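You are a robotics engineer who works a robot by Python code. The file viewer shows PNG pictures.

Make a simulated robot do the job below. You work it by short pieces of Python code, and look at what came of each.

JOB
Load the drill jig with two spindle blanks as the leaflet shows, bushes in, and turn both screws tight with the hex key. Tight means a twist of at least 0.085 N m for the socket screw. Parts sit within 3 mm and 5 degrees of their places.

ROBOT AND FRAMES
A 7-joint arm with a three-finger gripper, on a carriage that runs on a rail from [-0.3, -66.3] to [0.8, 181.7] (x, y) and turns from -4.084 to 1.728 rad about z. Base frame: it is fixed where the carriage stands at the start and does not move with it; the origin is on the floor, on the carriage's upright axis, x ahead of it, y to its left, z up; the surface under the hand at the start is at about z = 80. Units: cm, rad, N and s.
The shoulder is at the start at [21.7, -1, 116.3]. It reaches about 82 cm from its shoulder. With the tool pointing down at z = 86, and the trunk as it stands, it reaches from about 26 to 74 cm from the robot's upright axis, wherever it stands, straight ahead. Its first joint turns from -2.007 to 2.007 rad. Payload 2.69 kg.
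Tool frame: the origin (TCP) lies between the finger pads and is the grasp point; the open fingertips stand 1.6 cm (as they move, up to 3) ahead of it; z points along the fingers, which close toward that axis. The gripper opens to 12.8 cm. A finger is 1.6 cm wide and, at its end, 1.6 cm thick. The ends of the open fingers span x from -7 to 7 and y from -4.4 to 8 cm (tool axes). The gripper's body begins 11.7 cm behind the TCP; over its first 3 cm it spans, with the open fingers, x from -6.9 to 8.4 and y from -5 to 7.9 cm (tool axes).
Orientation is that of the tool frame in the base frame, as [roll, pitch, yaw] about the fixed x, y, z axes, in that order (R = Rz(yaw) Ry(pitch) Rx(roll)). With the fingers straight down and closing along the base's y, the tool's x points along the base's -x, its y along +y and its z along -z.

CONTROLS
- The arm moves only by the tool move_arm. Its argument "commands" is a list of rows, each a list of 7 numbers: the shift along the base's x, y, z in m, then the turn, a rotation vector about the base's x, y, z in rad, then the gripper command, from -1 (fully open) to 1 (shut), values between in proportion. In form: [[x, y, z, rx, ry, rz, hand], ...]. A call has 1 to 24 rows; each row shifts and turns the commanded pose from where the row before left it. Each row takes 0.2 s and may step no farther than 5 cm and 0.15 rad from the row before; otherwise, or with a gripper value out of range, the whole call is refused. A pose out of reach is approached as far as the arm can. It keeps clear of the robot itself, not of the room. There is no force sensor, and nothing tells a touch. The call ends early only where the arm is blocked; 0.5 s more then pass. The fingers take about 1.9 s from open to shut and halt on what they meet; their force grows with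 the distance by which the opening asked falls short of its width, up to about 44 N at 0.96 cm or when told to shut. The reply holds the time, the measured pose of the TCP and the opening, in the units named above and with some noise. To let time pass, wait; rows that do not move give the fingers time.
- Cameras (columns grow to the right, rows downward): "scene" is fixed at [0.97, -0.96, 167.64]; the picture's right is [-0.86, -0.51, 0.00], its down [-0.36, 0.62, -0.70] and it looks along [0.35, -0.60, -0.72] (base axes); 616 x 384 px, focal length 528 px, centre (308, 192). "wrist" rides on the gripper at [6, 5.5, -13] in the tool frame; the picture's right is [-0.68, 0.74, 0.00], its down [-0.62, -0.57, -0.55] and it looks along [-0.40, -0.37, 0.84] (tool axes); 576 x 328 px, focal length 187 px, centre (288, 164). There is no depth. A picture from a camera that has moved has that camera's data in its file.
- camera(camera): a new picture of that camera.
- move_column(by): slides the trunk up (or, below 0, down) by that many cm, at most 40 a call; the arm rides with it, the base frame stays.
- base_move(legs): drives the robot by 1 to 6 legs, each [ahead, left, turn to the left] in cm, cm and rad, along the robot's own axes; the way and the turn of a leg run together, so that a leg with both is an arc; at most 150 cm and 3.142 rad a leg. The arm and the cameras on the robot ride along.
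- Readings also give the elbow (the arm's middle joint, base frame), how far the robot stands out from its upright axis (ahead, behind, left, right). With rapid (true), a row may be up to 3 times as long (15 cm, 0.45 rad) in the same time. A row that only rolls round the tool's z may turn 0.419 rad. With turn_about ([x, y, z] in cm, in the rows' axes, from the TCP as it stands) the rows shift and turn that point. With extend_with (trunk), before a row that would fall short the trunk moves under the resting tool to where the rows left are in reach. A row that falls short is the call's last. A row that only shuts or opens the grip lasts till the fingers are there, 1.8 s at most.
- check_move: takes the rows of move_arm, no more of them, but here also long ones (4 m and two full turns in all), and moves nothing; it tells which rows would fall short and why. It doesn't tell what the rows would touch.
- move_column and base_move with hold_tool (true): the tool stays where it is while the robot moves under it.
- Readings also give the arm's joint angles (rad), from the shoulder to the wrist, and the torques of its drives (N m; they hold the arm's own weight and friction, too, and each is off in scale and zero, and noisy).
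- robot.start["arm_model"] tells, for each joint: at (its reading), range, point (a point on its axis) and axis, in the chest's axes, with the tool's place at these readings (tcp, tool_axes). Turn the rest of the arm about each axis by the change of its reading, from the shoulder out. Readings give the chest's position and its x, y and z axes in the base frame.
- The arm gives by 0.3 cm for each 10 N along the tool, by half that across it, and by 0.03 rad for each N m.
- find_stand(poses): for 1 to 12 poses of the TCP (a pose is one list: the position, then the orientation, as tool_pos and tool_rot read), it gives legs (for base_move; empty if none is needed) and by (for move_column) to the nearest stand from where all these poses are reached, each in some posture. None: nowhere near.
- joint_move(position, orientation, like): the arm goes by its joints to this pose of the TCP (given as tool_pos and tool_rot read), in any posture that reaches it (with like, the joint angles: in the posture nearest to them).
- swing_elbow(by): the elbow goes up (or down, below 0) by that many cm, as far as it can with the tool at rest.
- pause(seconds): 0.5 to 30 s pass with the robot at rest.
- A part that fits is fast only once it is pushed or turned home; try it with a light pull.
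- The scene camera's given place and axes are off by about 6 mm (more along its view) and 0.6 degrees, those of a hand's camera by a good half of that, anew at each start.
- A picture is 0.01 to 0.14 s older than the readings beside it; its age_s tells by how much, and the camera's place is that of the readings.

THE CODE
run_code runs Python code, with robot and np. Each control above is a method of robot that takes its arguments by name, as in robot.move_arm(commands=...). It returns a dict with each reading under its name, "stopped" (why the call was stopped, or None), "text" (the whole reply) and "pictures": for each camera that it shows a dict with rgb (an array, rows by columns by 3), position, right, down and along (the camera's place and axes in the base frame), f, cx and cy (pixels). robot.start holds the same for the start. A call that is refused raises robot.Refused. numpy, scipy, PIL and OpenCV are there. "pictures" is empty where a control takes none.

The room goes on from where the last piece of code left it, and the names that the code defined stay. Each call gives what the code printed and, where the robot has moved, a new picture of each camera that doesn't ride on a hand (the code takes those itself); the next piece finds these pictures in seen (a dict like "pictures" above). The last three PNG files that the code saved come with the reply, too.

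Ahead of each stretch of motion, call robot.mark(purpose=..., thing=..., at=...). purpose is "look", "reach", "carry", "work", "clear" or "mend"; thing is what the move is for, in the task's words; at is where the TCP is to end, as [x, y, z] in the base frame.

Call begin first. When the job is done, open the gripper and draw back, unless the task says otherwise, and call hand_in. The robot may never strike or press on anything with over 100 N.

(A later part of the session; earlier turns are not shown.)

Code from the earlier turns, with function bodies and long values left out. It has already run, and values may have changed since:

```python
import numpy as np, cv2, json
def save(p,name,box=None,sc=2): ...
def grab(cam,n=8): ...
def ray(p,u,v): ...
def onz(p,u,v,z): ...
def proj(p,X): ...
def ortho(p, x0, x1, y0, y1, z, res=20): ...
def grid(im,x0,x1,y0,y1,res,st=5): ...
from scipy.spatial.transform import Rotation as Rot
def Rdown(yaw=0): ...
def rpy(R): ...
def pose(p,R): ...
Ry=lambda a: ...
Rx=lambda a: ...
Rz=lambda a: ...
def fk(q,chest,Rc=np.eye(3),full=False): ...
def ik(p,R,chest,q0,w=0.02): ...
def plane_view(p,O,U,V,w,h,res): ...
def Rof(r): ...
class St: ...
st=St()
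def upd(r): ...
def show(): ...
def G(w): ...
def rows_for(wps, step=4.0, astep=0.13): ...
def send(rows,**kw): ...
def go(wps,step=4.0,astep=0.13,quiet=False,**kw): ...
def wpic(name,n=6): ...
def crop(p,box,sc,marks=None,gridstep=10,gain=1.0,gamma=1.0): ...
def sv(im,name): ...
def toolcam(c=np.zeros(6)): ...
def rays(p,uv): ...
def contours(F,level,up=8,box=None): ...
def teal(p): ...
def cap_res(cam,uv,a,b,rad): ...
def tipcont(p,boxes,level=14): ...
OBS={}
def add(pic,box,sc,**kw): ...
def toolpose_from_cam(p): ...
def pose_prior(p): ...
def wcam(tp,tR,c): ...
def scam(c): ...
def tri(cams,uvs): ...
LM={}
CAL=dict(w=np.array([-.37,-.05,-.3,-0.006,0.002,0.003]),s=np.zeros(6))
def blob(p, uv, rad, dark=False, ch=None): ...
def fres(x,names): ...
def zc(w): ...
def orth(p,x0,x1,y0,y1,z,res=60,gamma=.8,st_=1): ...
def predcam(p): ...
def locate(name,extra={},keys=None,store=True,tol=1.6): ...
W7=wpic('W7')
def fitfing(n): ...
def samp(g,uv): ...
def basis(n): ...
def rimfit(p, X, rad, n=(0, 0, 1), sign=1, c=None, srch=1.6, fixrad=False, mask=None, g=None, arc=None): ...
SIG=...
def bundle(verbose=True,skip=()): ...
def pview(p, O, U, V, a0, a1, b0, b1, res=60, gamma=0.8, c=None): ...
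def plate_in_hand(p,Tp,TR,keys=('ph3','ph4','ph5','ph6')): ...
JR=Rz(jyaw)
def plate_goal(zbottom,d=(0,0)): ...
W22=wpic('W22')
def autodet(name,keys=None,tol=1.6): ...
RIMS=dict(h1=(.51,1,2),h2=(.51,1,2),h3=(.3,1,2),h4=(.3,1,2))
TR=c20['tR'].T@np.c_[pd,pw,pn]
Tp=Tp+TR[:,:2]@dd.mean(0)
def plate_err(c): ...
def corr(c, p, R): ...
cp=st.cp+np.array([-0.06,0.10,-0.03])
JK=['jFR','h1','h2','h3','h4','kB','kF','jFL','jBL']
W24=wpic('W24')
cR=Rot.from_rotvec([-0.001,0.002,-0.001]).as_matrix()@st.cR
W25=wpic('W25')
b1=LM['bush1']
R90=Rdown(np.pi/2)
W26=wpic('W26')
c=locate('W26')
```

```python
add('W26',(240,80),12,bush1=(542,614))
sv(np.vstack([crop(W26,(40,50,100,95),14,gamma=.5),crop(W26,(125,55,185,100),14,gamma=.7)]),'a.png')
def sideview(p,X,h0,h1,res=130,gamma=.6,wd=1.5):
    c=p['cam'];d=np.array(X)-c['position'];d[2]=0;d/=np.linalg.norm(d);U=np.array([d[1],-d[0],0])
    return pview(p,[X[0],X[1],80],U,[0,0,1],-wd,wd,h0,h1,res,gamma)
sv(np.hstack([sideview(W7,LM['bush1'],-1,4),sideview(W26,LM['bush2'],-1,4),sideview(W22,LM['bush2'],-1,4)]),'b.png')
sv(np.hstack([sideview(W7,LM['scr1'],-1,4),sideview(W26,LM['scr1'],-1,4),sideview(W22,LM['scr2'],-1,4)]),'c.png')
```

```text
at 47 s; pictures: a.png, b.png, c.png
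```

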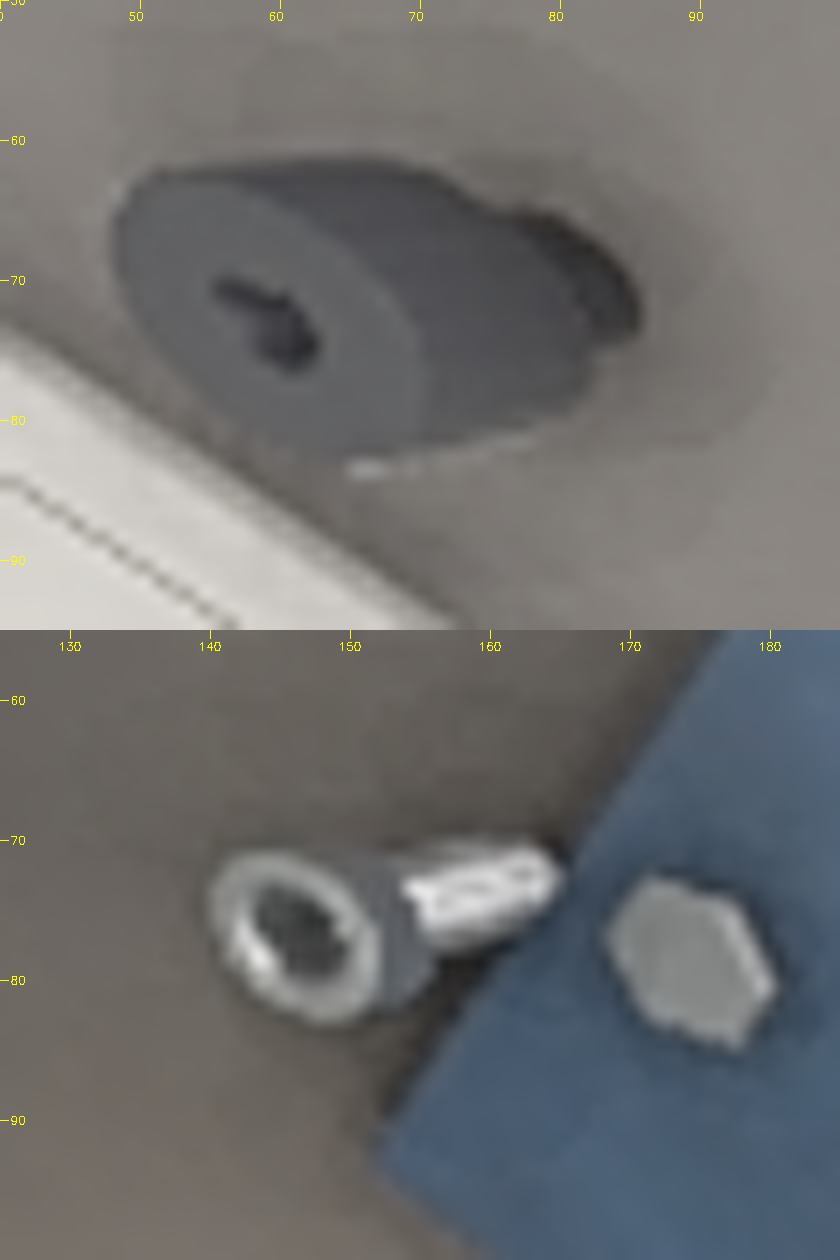

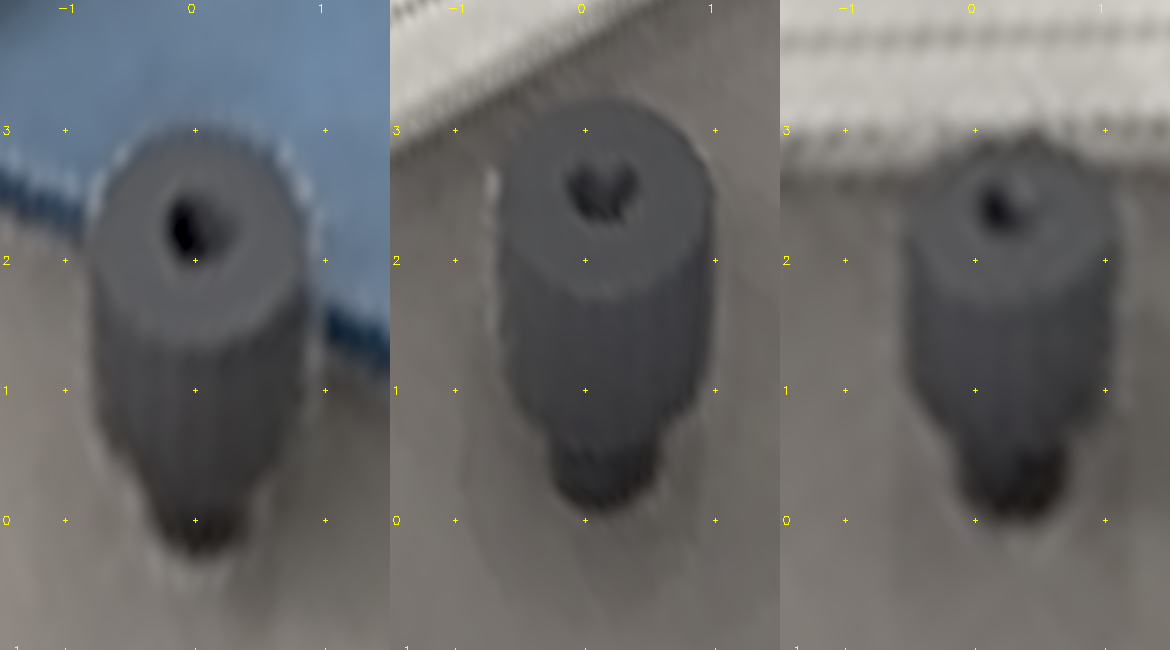

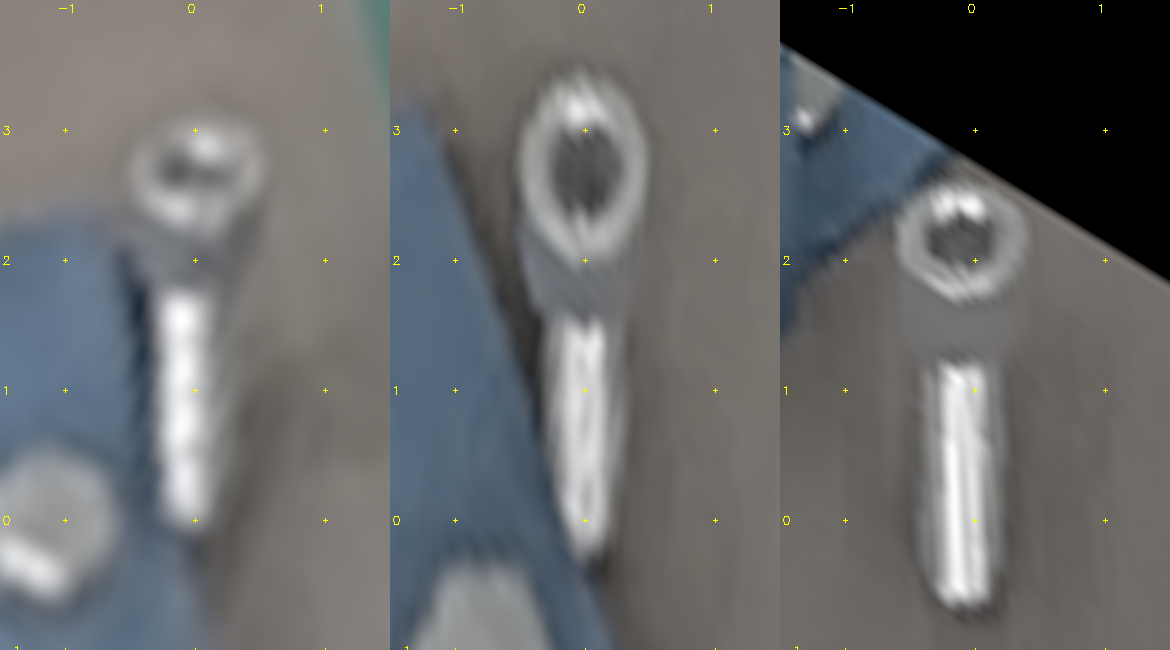

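```python
add('W26',(40,50),14,bush2=(268,322))
OBS[('W26','scr1')]=np.array([125+295/14,55+(936-630)/14])
OBS[('W22','bush2')]=np.array([841/6,1119/6])
OBS[('W7','bush1')]=np.array([340+943/9,90+357/9])
for k in('bush1','bush2','scr1','scr2'):
    OBS.pop(('S0',k),None)
bundle(False); print({k:LM[k] for k in('bush1','bush2','scr1','scr2','postL','postR')})
b1=LM['bush1']
tg=np.array([b1[0],b1[1],84.37]); cp,cR=corr(W26['cam'],tg,R90); print(cp-tg)
r=go([(cp+[0,0,1.5],cR,G(2.7),1),(cp,None,None,2)])
W27=wpic('W27'); c=locate('W27'); print(c['tp']-tg)
sv(crop(W27,(240,90,330,180),12,[(proj(c,b1),(255,0,0)),(proj(toolcam(CAL['w']),[0,0,c['tp'][2]-b1[2]]),(0,255,0))],gamma=.6),'b.png')
```

```text
wrist [-0.215  0.152 -0.433] [ 0.9 -2.4  1.9] +- [0.032 0.036 0.085 0.001 0.001 0.001] 
scene [-0.032 -0.07  -0.305 -0.    -0.008 -0.013] axis res [-0.118  0.004]
W24 d [-0.005 -0.051  0.028 -0.    -0.    -0.   ] rms 0.06 []
W25 d [ 0.009  0.002 -0.014  0.     0.    -0.   ] rms 0.08 []
W26 d [-0.025  0.032 -0.062  0.     0.    -0.   ] rms 0.14 []
{'bush1': array([ 49.092, -56.12 ,  82.178]), 'bush2': array([ 60.145, -73.875,  82.175]), 'scr1': array([ 54.455, -68.332,  82.669]), 'scr2': array([ 49.783, -89.551,  82.593]), 'postL': array([ 37.692, -61.492,  83.603]), 'postR': array([ 37.637, -71.528,  83.543])}
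[ 0.005 -0.031  0.278]
t 48.5 pos [ 49.02 -56.29  84.49] cmd [ 49.097 -56.151  84.648] rot [-3.139, 0.003, -1.575] rerr [ 0.006 -0.004 -0.001] w 2.69 stopped None
   q [-0.606  1.009  0.562  2.053 -0.15   0.613 -2.136] tau [  0.84  -0.16 -11.05  -3.51  -0.06  -0.1    0.01] chest [-0.33, -51.99, 108.35]
W27 tp [ 49.06  -56.155  84.463] d [0.027 0.045 0.041] rot vs cmd [ 0.006 -0.003 -0.002] tp-cmd [-0.037 -0.004 -0.186] {'jBL': [-0.0, 0.1], 'rL': [0.1, 0.1], 'rR': [0.0, -0.1]}
[-0.032 -0.035  0.093]
at 48 s; pictures: scene, b.png
```

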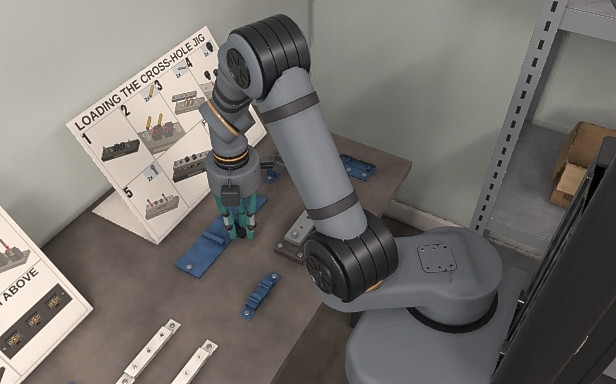

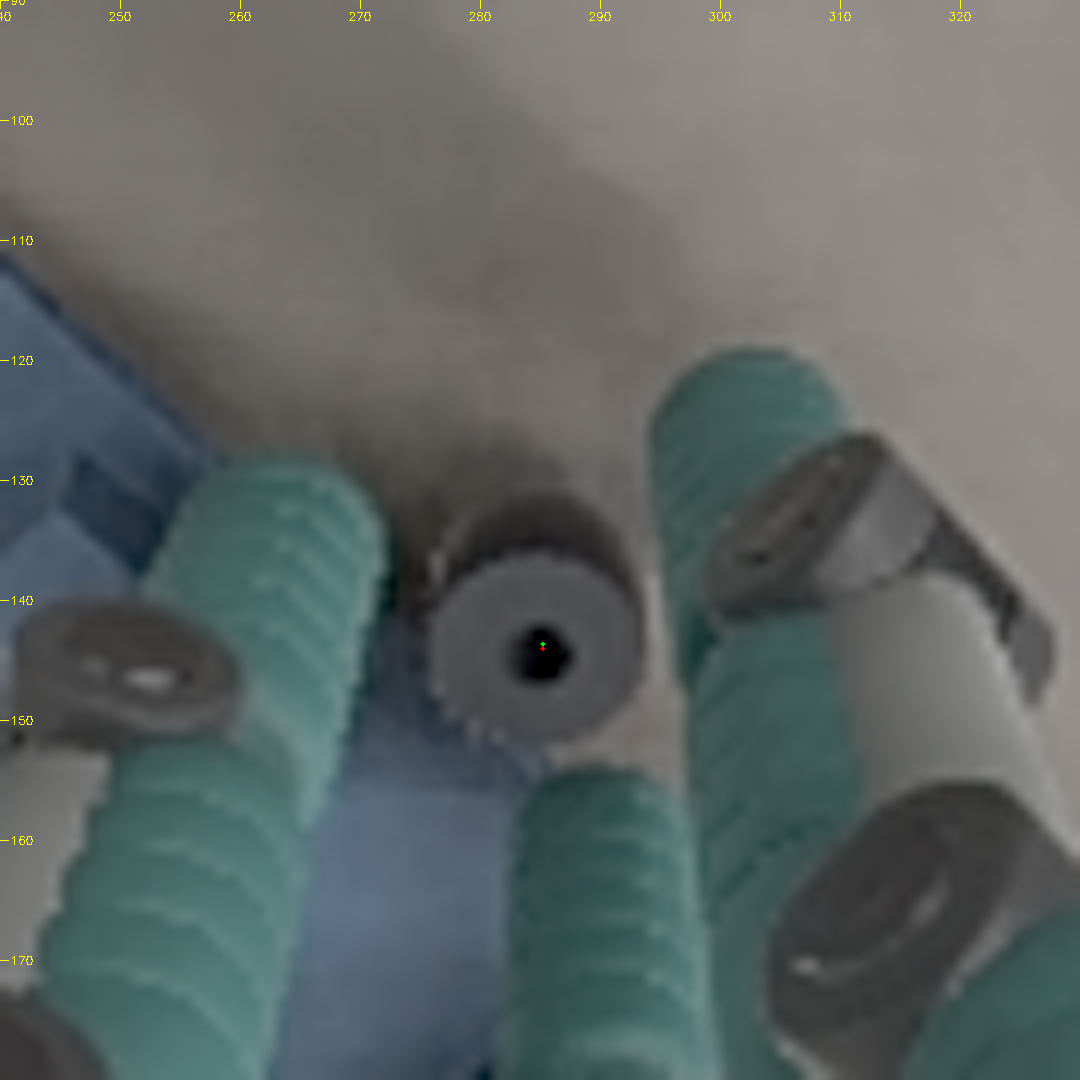

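```python
r=go([(st.cp+[0.04,-0.01,-0.1],None,G(2.0)),(None,None,G(0.8)),(None,None,None)])
W28=wpic('W28'); c=locate('W28')
robot.mark(purpose='carry',thing='first bush',at=[37.65,-68.3,88.0])
jc=(LM['postL']+LM['postR'])/2; jc[1]+=0.015
for k,s_ in (('bhL',1.8),('bhR',-1.8),('shL',5.0),('shR',-5.0)):
    LM[k]=np.r_[(jc+JR[:,0]*s_*1.003)[:2],84.58]
off=np.array([0,0.04,0.21])
tg=np.r_[LM['bhR'][:2],89.45]
r=go([(st.cp+[0,0,0.6],None,None,2),((48.3,-57,88.5),R90,None),((44,-62,90.8),None,None),((38.8,-67.3,90.6),None,None),(tg+off,None,None,2)],step=3.5)
W29=wpic('W29'); c=locate('W29',keys=JK+['jBR','pL','rL','rR'])
sv(crop(W29,(0,0,576,328),2.5,gridstep=20),'a.png')
sv(np.hstack([crop(W28,(255,100,315,170),10,gamma=.6),crop(W29,(255,100,315,170),10,gamma=.6)]),'b.png')
```

```text
t 49.8 pos [ 49.07 -56.05  84.37] cmd [ 49.137 -56.161  84.548] rot [3.137, -0.002, -1.578] rerr [ 0.001  0.004 -0.004] w 1.76 stopped None
   q [-0.606  1.004  0.569  2.044 -0.166  0.618 -2.121] tau [  1.23  -0.08 -10.6   -3.19  -0.11  -0.04   0.08] chest [-0.31, -51.99, 108.35]
W28 tp [ 49.103 -56.136  84.352] d [ 0.039 -0.002  0.001] rot vs cmd [ 0.     0.005 -0.003] tp-cmd [-0.034  0.026 -0.196] {'jBL': [-0.0, 0.0], 'rL': [0.2, 0.0], 'rR': [-0.1, -0.0]}
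t 52.5 pos [ 37.56 -68.38  89.4 ] cmd [ 37.656 -68.26   89.66 ] rot [3.139, -0.001, -1.574] rerr [-0.001  0.003 -0.003] w 1.76 stopped None
   q [-0.347  1.243  0.288  2.26  -0.182  0.689 -2.642] tau [ 1.23 -0.09 -8.41 -3.92 -0.13  0.02  0.02] chest [-0.28, -52.04, 108.3]
W29 tp [ 37.607 -68.271  89.453] d [-0.008  0.012  0.032] rot vs cmd [-0.002  0.001 -0.005] tp-cmd [-0.049 -0.011 -0.207] {'jFR': [0.1, -0.1], 'h1': [0.1, 0.1], 'h2': [-0.1, -0.0], 'h3': [-0.1, -0.1], 'h4': [-0.2, 0.0], 'jFL': [-0.1, -0.1], 'jBR': [0.6, 0.3], 'rL': [-0.3, 0.0]}
at 52 s; pictures: scene, a.png, b.png
```

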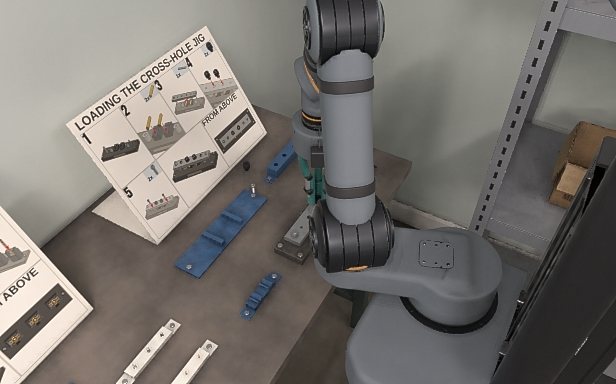

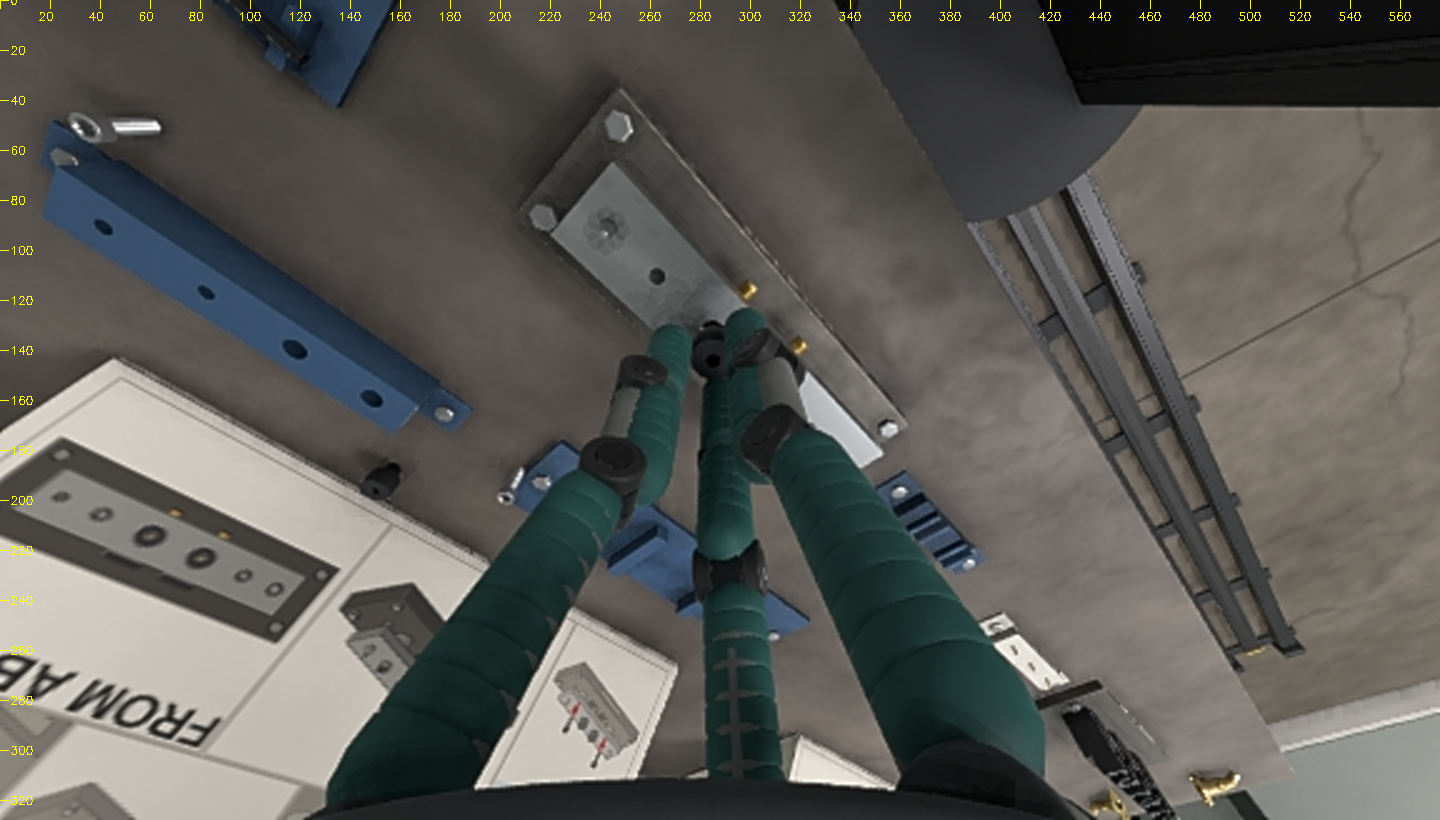

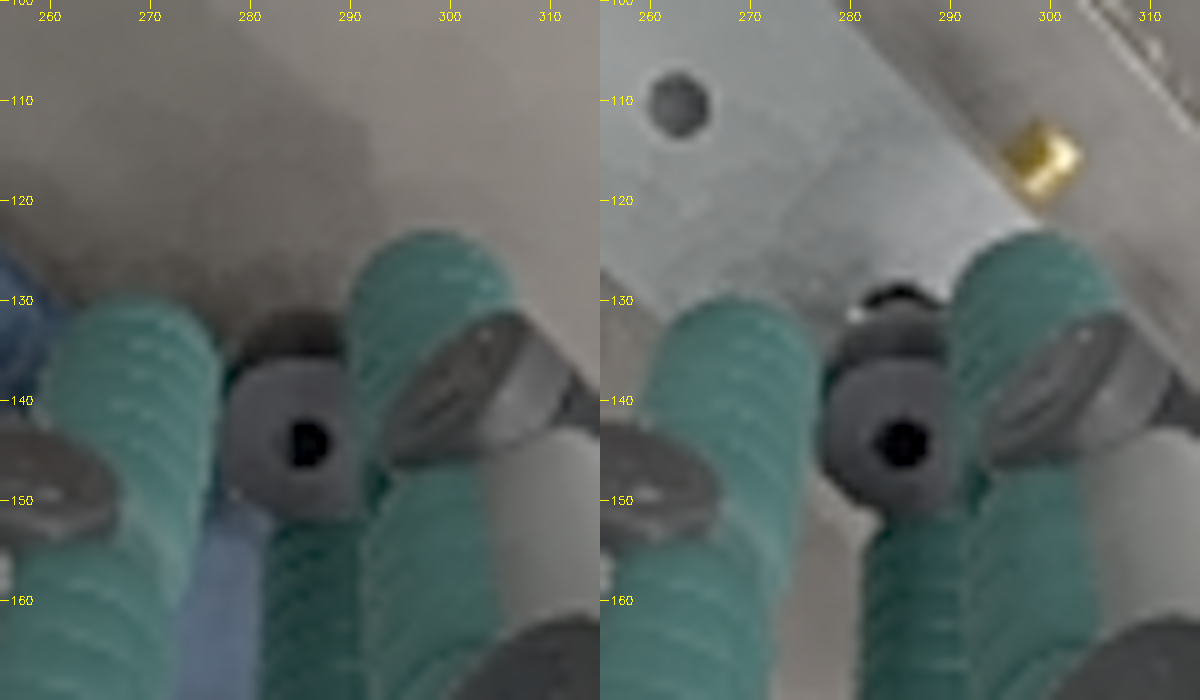

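```python
def circ(X,rad,n=(0,0,1),N=48):
    a,b,n=basis(n);t=np.linspace(0,2*np.pi,N+1);return np.array(X)+rad*(np.cos(t)[:,None]*a+np.sin(t)[:,None]*b)
c=W29['cam'];tc=toolcam(CAL['w'])
f=rimfit(W29,LM['shR'],.32); print('shR',f[0]-LM['shR'],f[1:])
f=rimfit(W29,[0,0,2.18],.25,c=tc); print('bore in tool',f)
OBS.pop(('W29','jBR'),None)
sv(crop(W29,(250,100,310,165),16,[(proj(c,circ(LM['bhR'],.505)),(255,0,0),'l'),(proj(c,circ(LM['shR'],.32)),(255,0,0),'l'),(proj(tc,circ([0,0,2.18],.8)),(0,255,0),'l'),(proj(tc,circ([0,0,3.38],.8)),(0,255,0),'l')],gamma=.6),'b.png')
tip=c['tp']+c['tR']@[0,0,4.35]; print(tip,LM['bhR'])
```

```text
shR [0.012 0.022 0.   ] (np.float64(0.31910184772396677), np.float64(0.11248480131525238), np.float64(1.0))
bore in tool (array([-0.019, -0.017,  2.18 ]), np.float64(0.27266576452138164), np.float64(0.11002597603252222), np.float64(0.9583333333333334))
[ 37.602 -68.282  85.103] [ 37.656 -68.3    84.58 ]
at 52 s; pictures: b.png
```

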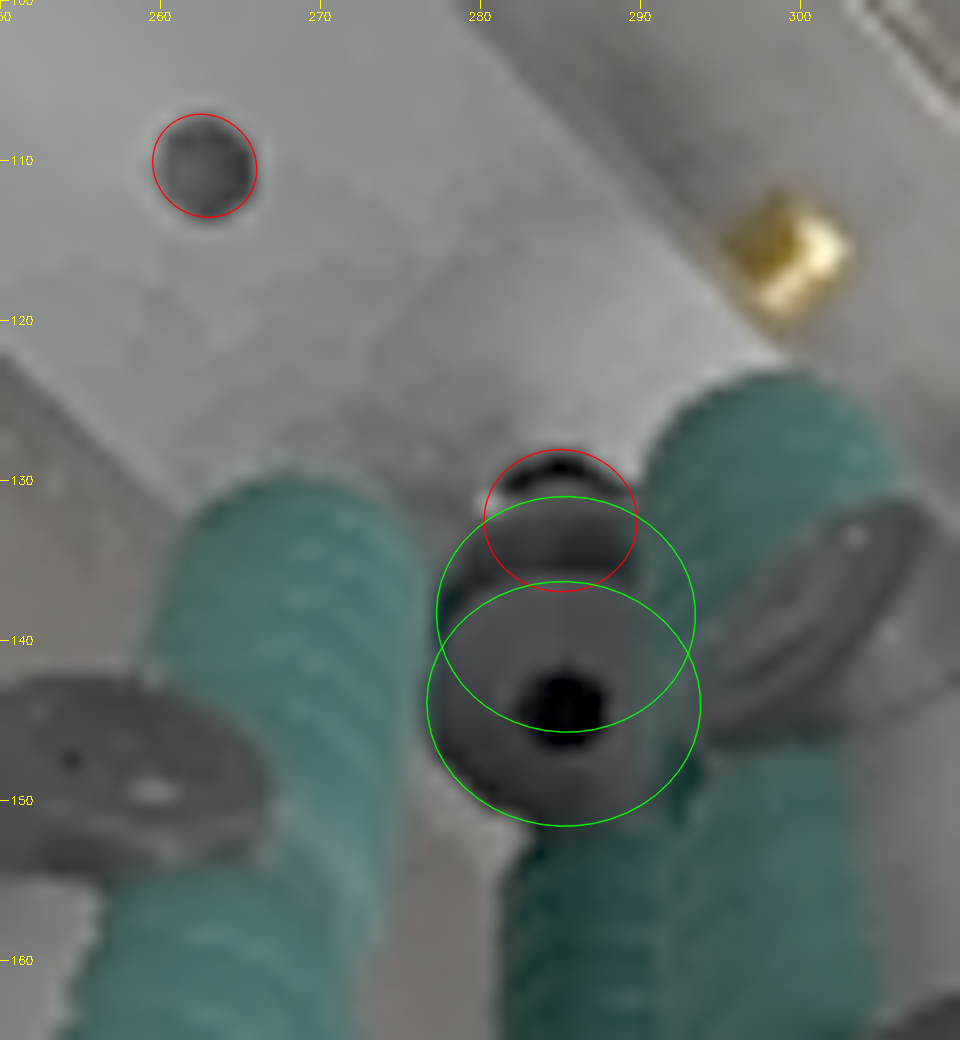

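```python
for k in('bhL','bhR','shL','shR'): LM[k]=LM[k]+[0.008,0.015,0]
RIMS['shR']=(.32,1,None); SIG['shR']=.15; SIG['shL']=.15
JK=['jFR','h1','h2','h3','h4','jFL','shR','rL','rR','kB','kF']
r=go([(st.cp+[0.045,-0.015,-0.3],None,None,1),(st.cp+[0.045,-0.015,-0.9],None,None,3)])
W30=wpic('W30'); c=locate('W30',keys=JK); print('tip',c['tp']+c['tR']@[0,0,4.35])
if c['tp'][2]-st.cp[2]<-0.12:
    r=go([(st.cp+[0,0,-0.72],None,None,3)])
    W31=wpic('W31'); c=locate('W31',keys=JK); print('tip',c['tp']+c['tR']@[0,0,4.35])
    sv(np.hstack([crop(W30,(255,100,315,170),10,gamma=.6),crop(W31,(255,100,315,170),10,gamma=.6)]),'b.png')
```

```text
t 53.6 pos [ 37.7  -68.52  88.53] cmd [ 37.701 -68.275  88.76 ] rot [3.139, -0.001, -1.574] rerr [-0.001  0.003 -0.003] w 1.76 stopped None
   q [-0.353  1.244  0.318  2.264 -0.171  0.649 -2.628] tau [ 1.05 -0.01 -8.76 -4.34 -0.07 -0.01  0.07] chest [-0.29, -52.03, 108.3]
W30 tp [ 37.72  -68.303  88.569] d [-0.03   0.107  0.043] rot vs cmd [-0.003  0.001 -0.005] tp-cmd [ 0.019 -0.028 -0.191] {'jFR': [0.2, -0.1], 'h1': [0.0, 0.0], 'h2': [0.0, -0.0], 'h3': [-0.1, -0.1], 'h4': [-0.1, 0.1], 'jFL': [-0.1, 0.0], 'shR': [0.2, 0.1], 'rL': [-0.1, -0.1]}
tip [ 37.715 -68.316  84.219]
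t 54.4 pos [ 37.72 -68.42  87.87] cmd [ 37.701 -68.275  88.04 ] rot [3.139, -0.001, -1.574] rerr [-0.001  0.003 -0.003] w 1.76 stopped None
   q [-0.356  1.248  0.339  2.271 -0.162  0.618 -2.62 ] tau [ 1.72 -0.32 -8.12 -2.82 -0.15 -0.13  0.07] chest [-0.28, -52.03, 108.3]
W31 tp [ 37.702 -68.302  87.887] d [-0.033  0.051  0.025] rot vs cmd [-0.002  0.001 -0.004] tp-cmd [ 0.001 -0.026 -0.153] {'jFR': [0.2, 0.0], 'h1': [0.0, -0.1], 'h2': [-0.0, 0.0], 'h3': [-0.1, -0.1], 'h4': [-0.1, 0.1], 'jFL': [-0.0, 0.0], 'shR': [0.1, 0.1], 'rL': [-0.1, -0.1]}
tip [ 37.696 -68.312  83.537]
at 54 s; pictures: scene, b.png
```

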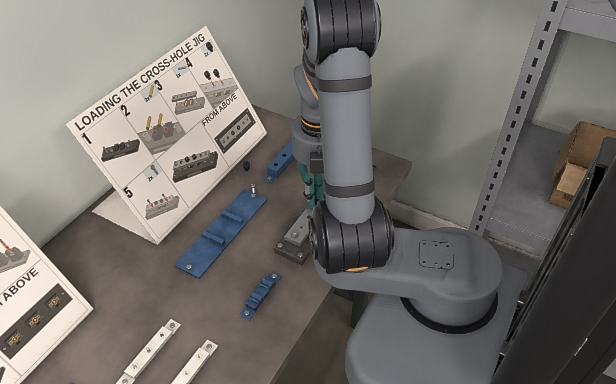

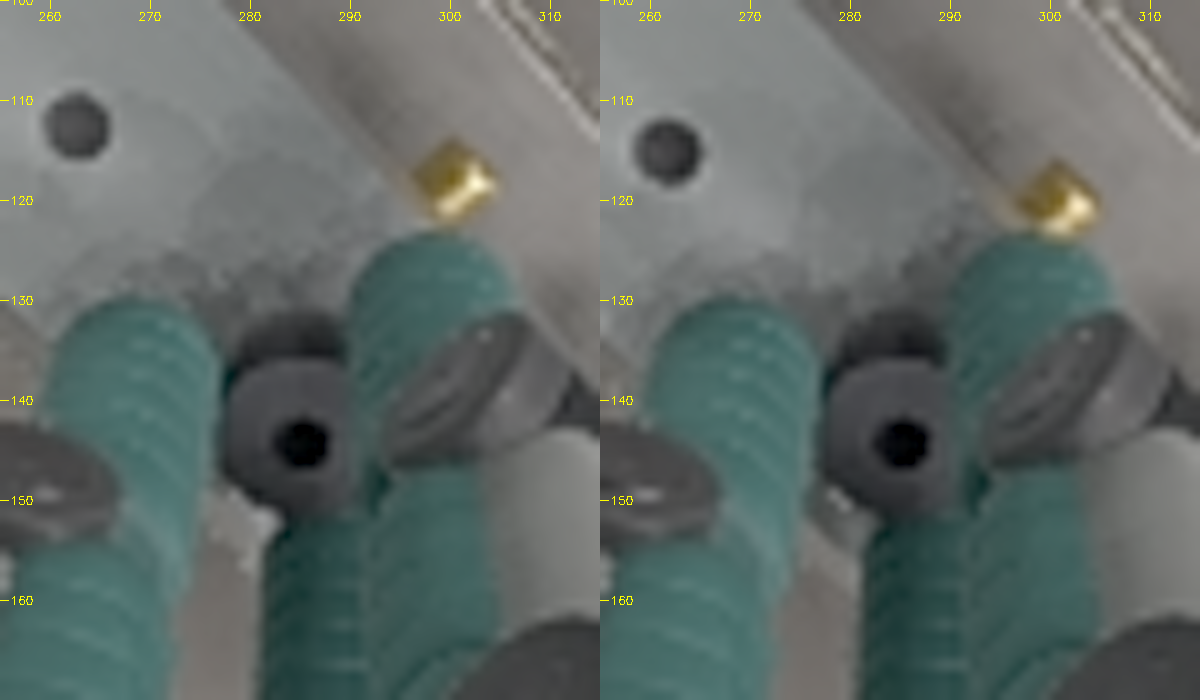

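```python
r=go([(st.cp+[0,0,-0.2],None,None,1)])
W32=wpic('W32'); c=locate('W32',keys=JK); print('top',c['tp']+c['tR']@[0,0,2.18])
robot.mark(purpose='clear',thing='first bush',at=[39,-68.5,90.5])
r=go([(st.cp+[0,0,0.22],None,G(2.7))])
W33=wpic('W33'); c=locate('W33',keys=JK)
f=rimfit(W33,np.r_[LM['bhR'][:2],85.72],.27); print('bore',f)
robot.mark(purpose='reach',thing='second bush',at=[60.1,-73.9,84.4])
b2=LM['bush2']
r=go([(st.cp+[0,0,2.0],None,None),((41,-69,90.8),None,None),((57.5,-73.3,89.6),None,None),((b2[0],b2[1],87.3),None,None,2)],step=4)
W34=wpic('W34'); c=locate('W34',keys=['h1','h2','h3','h4','pL','jBL'])
f=rimfit(W34,b2,.27); print('bore',f,b2)
sv(crop(W33,(255,100,315,170),10,gamma=.6),'a.png')
sv(crop(W34,(240,90,330,180),12,[(proj(c,circ(b2,.8)),(255,0,0),'l')],gamma=.6),'b.png')
```

```text
t 54.9 pos [ 37.72 -68.41  87.87] cmd [ 37.701 -68.275  87.84 ] rot [3.141, -0.001, -1.574] rerr [-0.001  0.001 -0.003] w 1.76 stopped None
   q [-0.356  1.248  0.339  2.271 -0.162  0.614 -2.62 ] tau [ 1.87 -0.08 -6.38 -2.   -0.07 -0.13 -0.01] chest [-0.32, -52.0, 108.31]
W32 tp [ 37.701 -68.297  87.876] d [-0.033  0.048  0.014] rot vs cmd [-0.003 -0.    -0.004] tp-cmd [ 0.    -0.021  0.036] {'jFR': [0.2, -0.1], 'h1': [-0.0, 0.0], 'h2': [0.0, 0.0], 'h3': [-0.1, -0.0], 'h4': [-0.0, 0.1], 'jFL': [0.0, -0.0], 'shR': [0.1, 0.0], 'rL': [-0.3, -0.1]}
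top [ 37.702 -68.304  85.696]
t 55.6 pos [ 37.57 -68.42  87.81] cmd [ 37.701 -68.275  88.06 ] rot [3.141, -0.001, -1.574] rerr [-0.001  0.001 -0.003] w 2.76 stopped None
   q [-0.356  1.25   0.34   2.274 -0.161  0.611 -2.62 ] tau [ 1.03  0.08 -9.08 -3.05 -0.04 -0.11 -0.02] chest [-0.28, -52.03, 108.29]
W33 tp [ 37.663 -68.28   87.815] d [0.027 0.028 0.003] rot vs cmd [-0.002  0.    -0.004] tp-cmd [-0.037 -0.005 -0.245] {'jFR': [0.1, 0.1], 'h1': [0.1, -0.1], 'h2': [0.0, -0.1], 'h3': [-0.0, -0.1], 'h4': [-0.1, 0.1], 'shR': [-0.1, 0.1]}
bore (array([ 37.697, -68.279,  85.72 ]), np.float64(0.2730417590880908), np.float64(0.14169224665532765), np.float64(1.0))
t 57.9 pos [ 60.11 -73.75  87.17] cmd [ 60.145 -73.875  87.3  ] rot [3.138, -0.001, -1.574] rerr [-0.001  0.004 -0.003] w 2.73 stopped None
   q [-0.101  0.637  0.841  1.299 -0.326  1.18  -2.429] tau [  0.97   0.26 -14.09  -5.15  -0.01  -0.03  -0.02] chest [-0.24, -52.03, 108.18]
W34 tp [ 60.136 -73.813  87.063] d [ 0.025 -0.069 -0.029] rot vs cmd [-0.002  0.003 -0.004] tp-cmd [-0.009  0.063 -0.237] {'h1': [0.1, 0.0], 'h2': [-0.1, -0.0], 'pL': [-0.5, 0.0], 'jBL': [0.1, -0.1]}
bore (array([ 60.21 , -73.842,  82.175]), np.float64(0.2608471424485873), np.float64(0.17879872705856034), np.float64(0.9583333333333334)) [ 60.145 -73.875  82.175]
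at 58 s; pictures: scene, a.png, b.png
```

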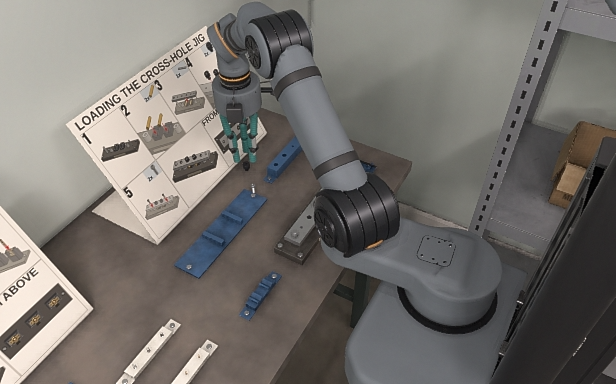

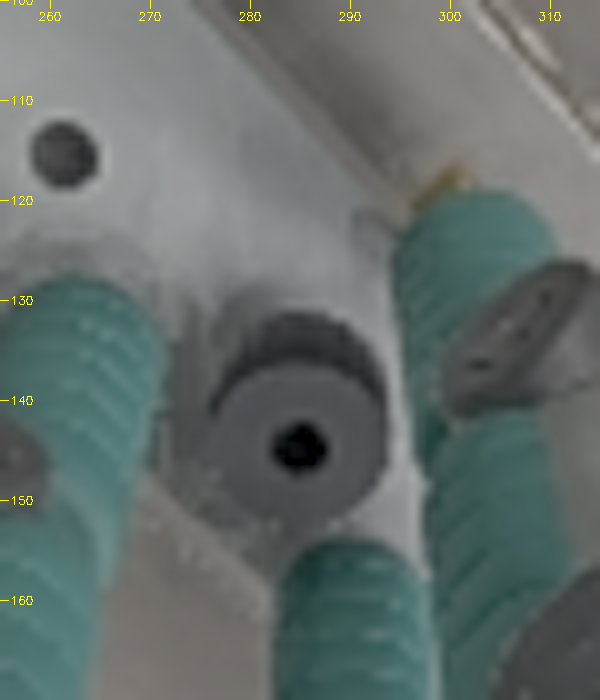

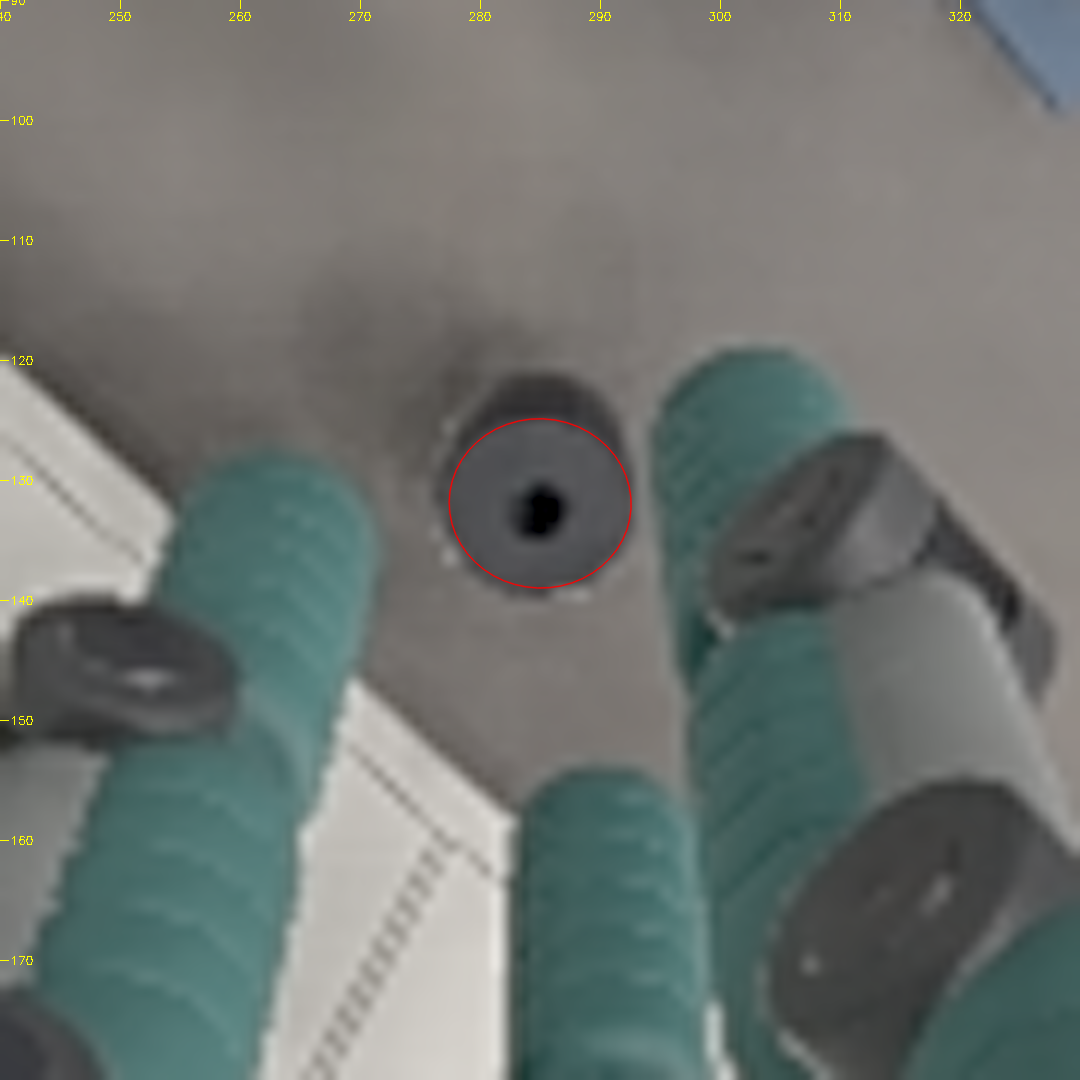

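```python
LM['bush2']=np.array([60.195,-73.855,82.175]); b2=LM['bush2']
tg=np.array([b2[0],b2[1],84.33]); cp,cR=corr(W34['cam'],tg,R90)
r=go([(cp+[0,0,0.8],None,None,1),(cp,None,None,2)])
W35=wpic('W35'); c=locate('W35',keys=['h1','h2','h3','h4','pL','jBL'])
f=rimfit(W35,[0,0,c['tp'][2]-82.175],.27,c=toolcam(CAL['w'])); print('bore in tool',f)
if f and np.hypot(*f[0][:2])<0.15:
    r=go([(None,None,G(2.0)),(None,None,G(0.8)),(None,None,None)])
    W36=wpic('W36'); c=locate('W36',keys=['h1','h2','h3','h4','pL','jBL']); zb2=c['tp'][2]-82.175
    robot.mark(purpose='carry',thing='second bush',at=[37.68,-64.7,87.9])
    off=np.array([0.03,0.02,0.21]); tg=np.r_[LM['bhL'][:2],89.45]
    r=go([(st.cp+[0,0,0.6],None,None,2),((58.8,-73.3,88.8),R90,None),((52,-70.5,90.8),None,None),((39.5,-65.0,90.9),None,None),(tg+off+[0,0,.8],None,None),(tg+off,None,None,1)],step=3.8)
    W37=wpic('W37'); c=locate('W37',keys=JK); tc=toolcam(CAL['w'])
    f=rimfit(W37,[0,0,zb2],.27,c=tc); print('bore in tool',f)
    print('tip',c['tp']+c['tR']@[f[0][0],f[0][1],zb2+2.17],LM['bhL'])
    sv(crop(W37,(250,100,310,165),16,[(proj(c,circ(LM['bhL'],.505)),(255,0,0),'l'),(proj(c,circ(np.r_[LM['bhR'][:2],85.72],.8)),(255,0,0),'l'),(proj(tc,circ([0,0,zb2],.8)),(0,255,0),'l')],gamma=.6),'b.png')
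```

```text
t 58.9 pos [ 60.06 -73.95  84.31] cmd [ 60.204 -73.918  84.567] rot [3.141, -0.001, -1.574] rerr [-0.001  0.001 -0.003] w 2.77 stopped None
   q [-0.112  0.653  0.894  1.312 -0.298  1.094 -2.407] tau [  0.58   0.62 -14.41  -4.86  -0.03  -0.1    0.03] chest [-0.24, -52.02, 108.18]
W35 tp [ 60.224 -73.911  84.311] d [ 0.066 -0.026 -0.038] rot vs cmd [-0.002  0.001 -0.005] tp-cmd [ 0.02   0.006 -0.257] {'h1': [0.2, 0.1], 'h2': [-0.1, -0.1], 'pL': [-0.4, 0.0]}
bore in tool (array([-0.073,  0.05 ,  2.136]), np.float64(0.26224696549782445), np.float64(0.11776282544860857), np.float64(1.0))
t 60.2 pos [ 60.05 -73.95  84.3 ] cmd [ 60.204 -73.918  84.567] rot [3.141, -0.001, -1.574] rerr [-0.001  0.001 -0.003] w 1.76 stopped None
   q [-0.113  0.653  0.894  1.314 -0.298  1.093 -2.407] tau [  1.36  -0.04 -14.13  -5.79  -0.13  -0.04  -0.03] chest [-0.23, -52.02, 108.18]
W36 tp [ 60.201 -73.907  84.299] d [ 0.048 -0.027 -0.04 ] rot vs cmd [-0.002  0.001 -0.005] tp-cmd [-0.003  0.01  -0.268] {'h1': [0.2, 0.0], 'h2': [-0.1, -0.0], 'pL': [-0.4, 0.0]}
t 63.3 pos [ 37.54 -64.63  89.66] cmd [ 37.711 -64.655  89.66 ] rot [3.141, -0.001, -1.574] rerr [-0.001  0.001 -0.003] w 1.76 stopped None
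   q [-0.419  1.237  0.243  2.33  -0.173  0.66  -2.559] tau [ 0.68  0.01 -7.65 -3.38  0.05 -0.14  0.08] chest [-0.3, -52.17, 108.27]
W37 tp [ 37.648 -64.653  89.543] d [ 0.047  0.018 -0.022] rot vs cmd [-0.003  0.001 -0.004] tp-cmd [-0.064  0.001 -0.117] {'jFR': [0.1, -0.0], 'h1': [0.0, 0.1], 'h2': [-0.0, 0.0], 'h3': [-0.1, 0.0], 'jFL': [-0.1, -0.1], 'shR': [0.0, 0.1], 'rL': [-0.0, -0.1]}
bore in tool (array([ 0.015, -0.003,  2.124]), np.float64(0.27018486766190963), np.float64(0.12501446004747951), np.float64(1.0))
tip [ 37.648 -64.68   85.25 ] [ 37.681 -64.675  84.58 ]
at 63 s; pictures: scene, b.png
```

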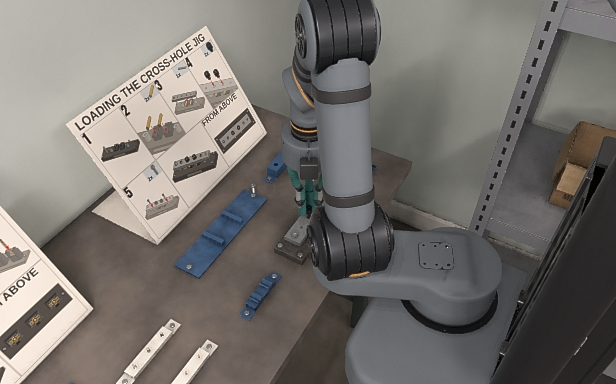

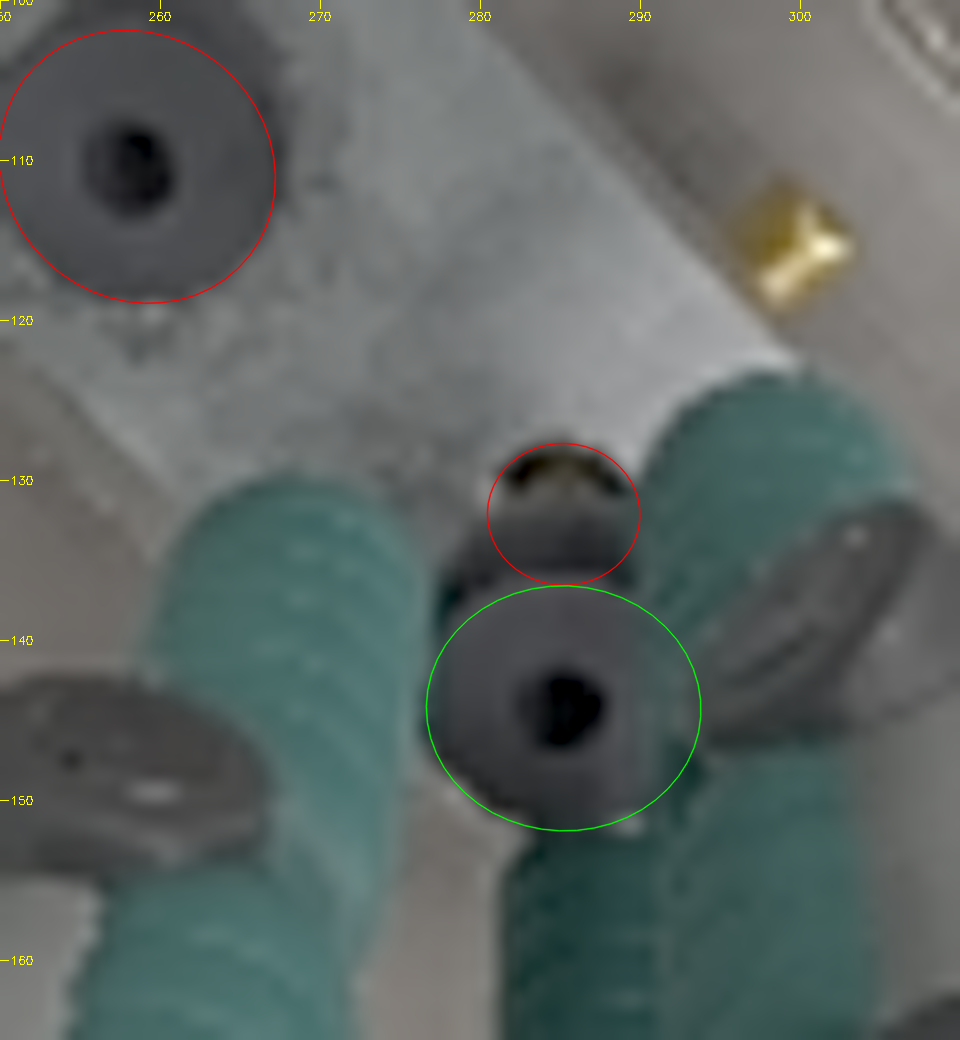

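```python
r=go([(st.cp+[-0.01,0.01,-1.05],None,None,4)])
W38=wpic('W38'); c=locate('W38',keys=JK)
if c['tp'][2]-st.cp[2]<-0.05:
    r=go([(st.cp+[0,0,-0.88],None,None,4)])
    W39=wpic('W39'); c=locate('W39',keys=JK); print('top',c['tp']+c['tR']@[0,0,zb2])
    sv(np.hstack([crop(W38,(250,100,310,170),10,gamma=.6),crop(W39,(250,100,310,170),10,gamma=.6)]),'b.png')
```

```text
t 64.4 pos [ 37.62 -64.66  88.6 ] cmd [ 37.701 -64.645  88.61 ] rot [3.141, -0.001, -1.574] rerr [-0.001  0.001 -0.003] w 1.76 stopped None
   q [-0.426  1.244  0.274  2.344 -0.157  0.604 -2.543] tau [ 1.46  0.09 -8.07 -2.98  0.02  0.02  0.01] chest [-0.29, -52.16, 108.27]
W38 tp [ 37.67  -64.635  88.51 ] d [ 0.003 -0.047 -0.047] rot vs cmd [-0.003 -0.001 -0.005] tp-cmd [-0.032  0.01  -0.1  ] {'h1': [0.1, 0.0], 'h2': [-0.0, 0.1], 'h3': [-0.1, -0.1], 'jFL': [-0.0, -0.1], 'shR': [0.2, 0.1], 'rL': [-0.3, -0.1]}
t 65.4 pos [ 37.7  -64.73  87.92] cmd [ 37.701 -64.645  87.73 ] rot [-3.14, -0.002, -1.575] rerr [-0.002 -0.002 -0.004] w 1.76 stopped None
   q [-0.428  1.248  0.298  2.349 -0.148  0.569 -2.532] tau [ 1.43  0.45 -5.72 -1.61 -0.09 -0.17  0.09] chest [-0.35, -52.13, 108.3]
W39 tp [ 37.676 -64.643  87.87 ] d [-0.023  0.035 -0.038] rot vs cmd [-0.004 -0.002 -0.005] tp-cmd [-0.025  0.002  0.14 ] {'h1': [0.1, 0.1], 'h2': [0.1, 0.0], 'h3': [-0.3, -0.1], 'jFL': [-0.1, -0.2], 'shR': [0.3, 0.1], 'rL': [-0.2, -0.1]}
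top [ 37.68  -64.651  85.746]
at 65 s; pictures: scene, b.png
```

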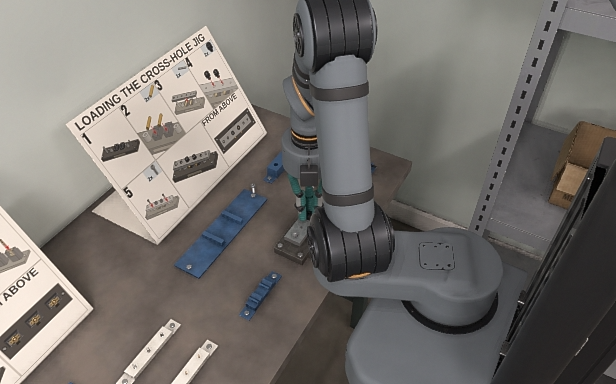

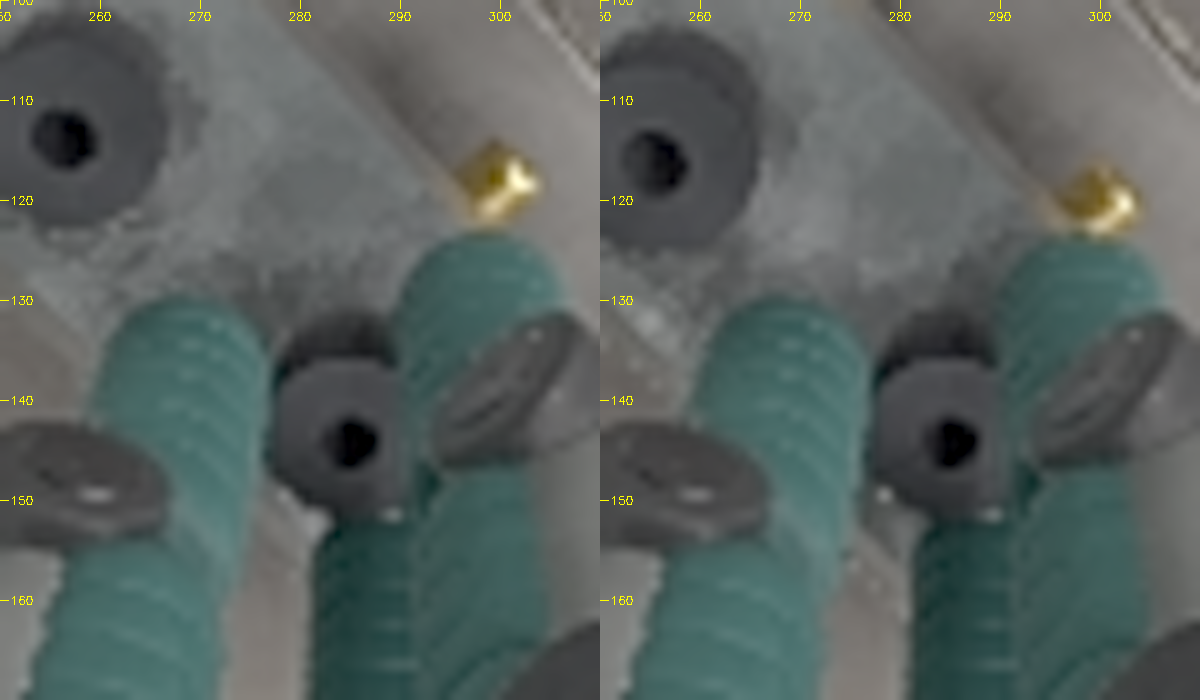

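```python
robot.mark(purpose='clear',thing='second bush',at=[39,-65,90.5])
r=go([(st.cp+[0,0,0.3],None,G(2.4))])
W40=wpic('W40'); c=locate('W40',keys=JK)
f=rimfit(W40,np.r_[LM['bhL'][:2],85.72],.27); print('bore',f)
f=rimfit(W40,np.r_[LM['bhR'][:2],85.72],.27); print('bore',f)
robot.mark(purpose='reach',thing='first screw',at=[54.45,-68.33,84.9])
s1=LM['scr1']
r=go([(st.cp+[0,0,2.0],None,None),((41,-65.3,90.6),None,None),((52.5,-68,89.3),None,None),((s1[0],s1[1],87.3),None,None,2)],step=4)
W41=wpic('W41'); c=locate('W41',keys=['h1','h2','h3','h4','pL','jBL','jFL','rL','rR'])
f=rimfit(W41,s1,.5,sign=-1); print('head',f,s1)
sv(crop(W41,(0,0,576,328),2.5,gridstep=20),'a.png')
sv(crop(W41,(255,105,315,165),16,[(proj(c,circ(s1,.5)),(255,0,0),'l')],gamma=.7),'b.png')
```

```text
t 66.2 pos [ 37.72 -64.75  87.91] cmd [ 37.701 -64.645  88.03 ] rot [3.138, 0.003, -1.575] rerr [ 0.003  0.004 -0.004] w 2.45 stopped None
   q [-0.421  1.241  0.298  2.344 -0.148  0.585 -2.541] tau [ 1.92  0.18 -8.6  -3.16 -0.04 -0.07  0.03] chest [-0.28, -52.17, 108.27]
W40 tp [ 37.679 -64.644  87.862] d [-0.019  0.044 -0.027] rot vs cmd [ 0.003  0.003 -0.005] tp-cmd [-0.022  0.001 -0.168] {'h1': [0.0, -0.0], 'h2': [-0.0, 0.0], 'h3': [0.0, -0.0], 'jFL': [-0.0, -0.1], 'shR': [0.1, 0.1]}
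bore (array([ 37.681, -64.638,  85.72 ]), np.float64(0.27064495337741823), np.float64(0.17324921290552245), np.float64(1.0))
bore (array([ 37.705, -68.322,  85.72 ]), np.float64(0.2902201922291587), np.float64(0.11120969342891422), np.float64(1.0))
t 68.1 pos [ 54.58 -68.29  87.16] cmd [ 54.455 -68.332  87.3  ] rot [3.133, 0.006, -1.577] rerr [ 0.006  0.009 -0.006] w 2.45 stopped None
   q [-0.302  0.855  0.668  1.66  -0.253  0.958 -2.379] tau [  0.45   0.72 -12.56  -4.71   0.04  -0.01  -0.07] chest [-0.3, -52.16, 108.31]
W41 tp [ 54.484 -68.408  87.137] d [-0.061 -0.067 -0.002] rot vs cmd [ 0.004  0.007 -0.005] tp-cmd [ 0.029 -0.076 -0.163] {'h1': [0.1, 0.1], 'h2': [-0.1, -0.0], 'pL': [-0.2, 0.1], 'jBL': [0.1, -0.1], 'rL': [-0.0, -0.2], 'rR': [-0.0, -0.0]}
head (array([ 54.455, -68.353,  82.669]), np.float64(0.46562339169318473), np.float64(0.14979747342904723), np.float64(1.0)) [ 54.455 -68.332  82.669]
at 68 s; pictures: scene, a.png, b.png
```

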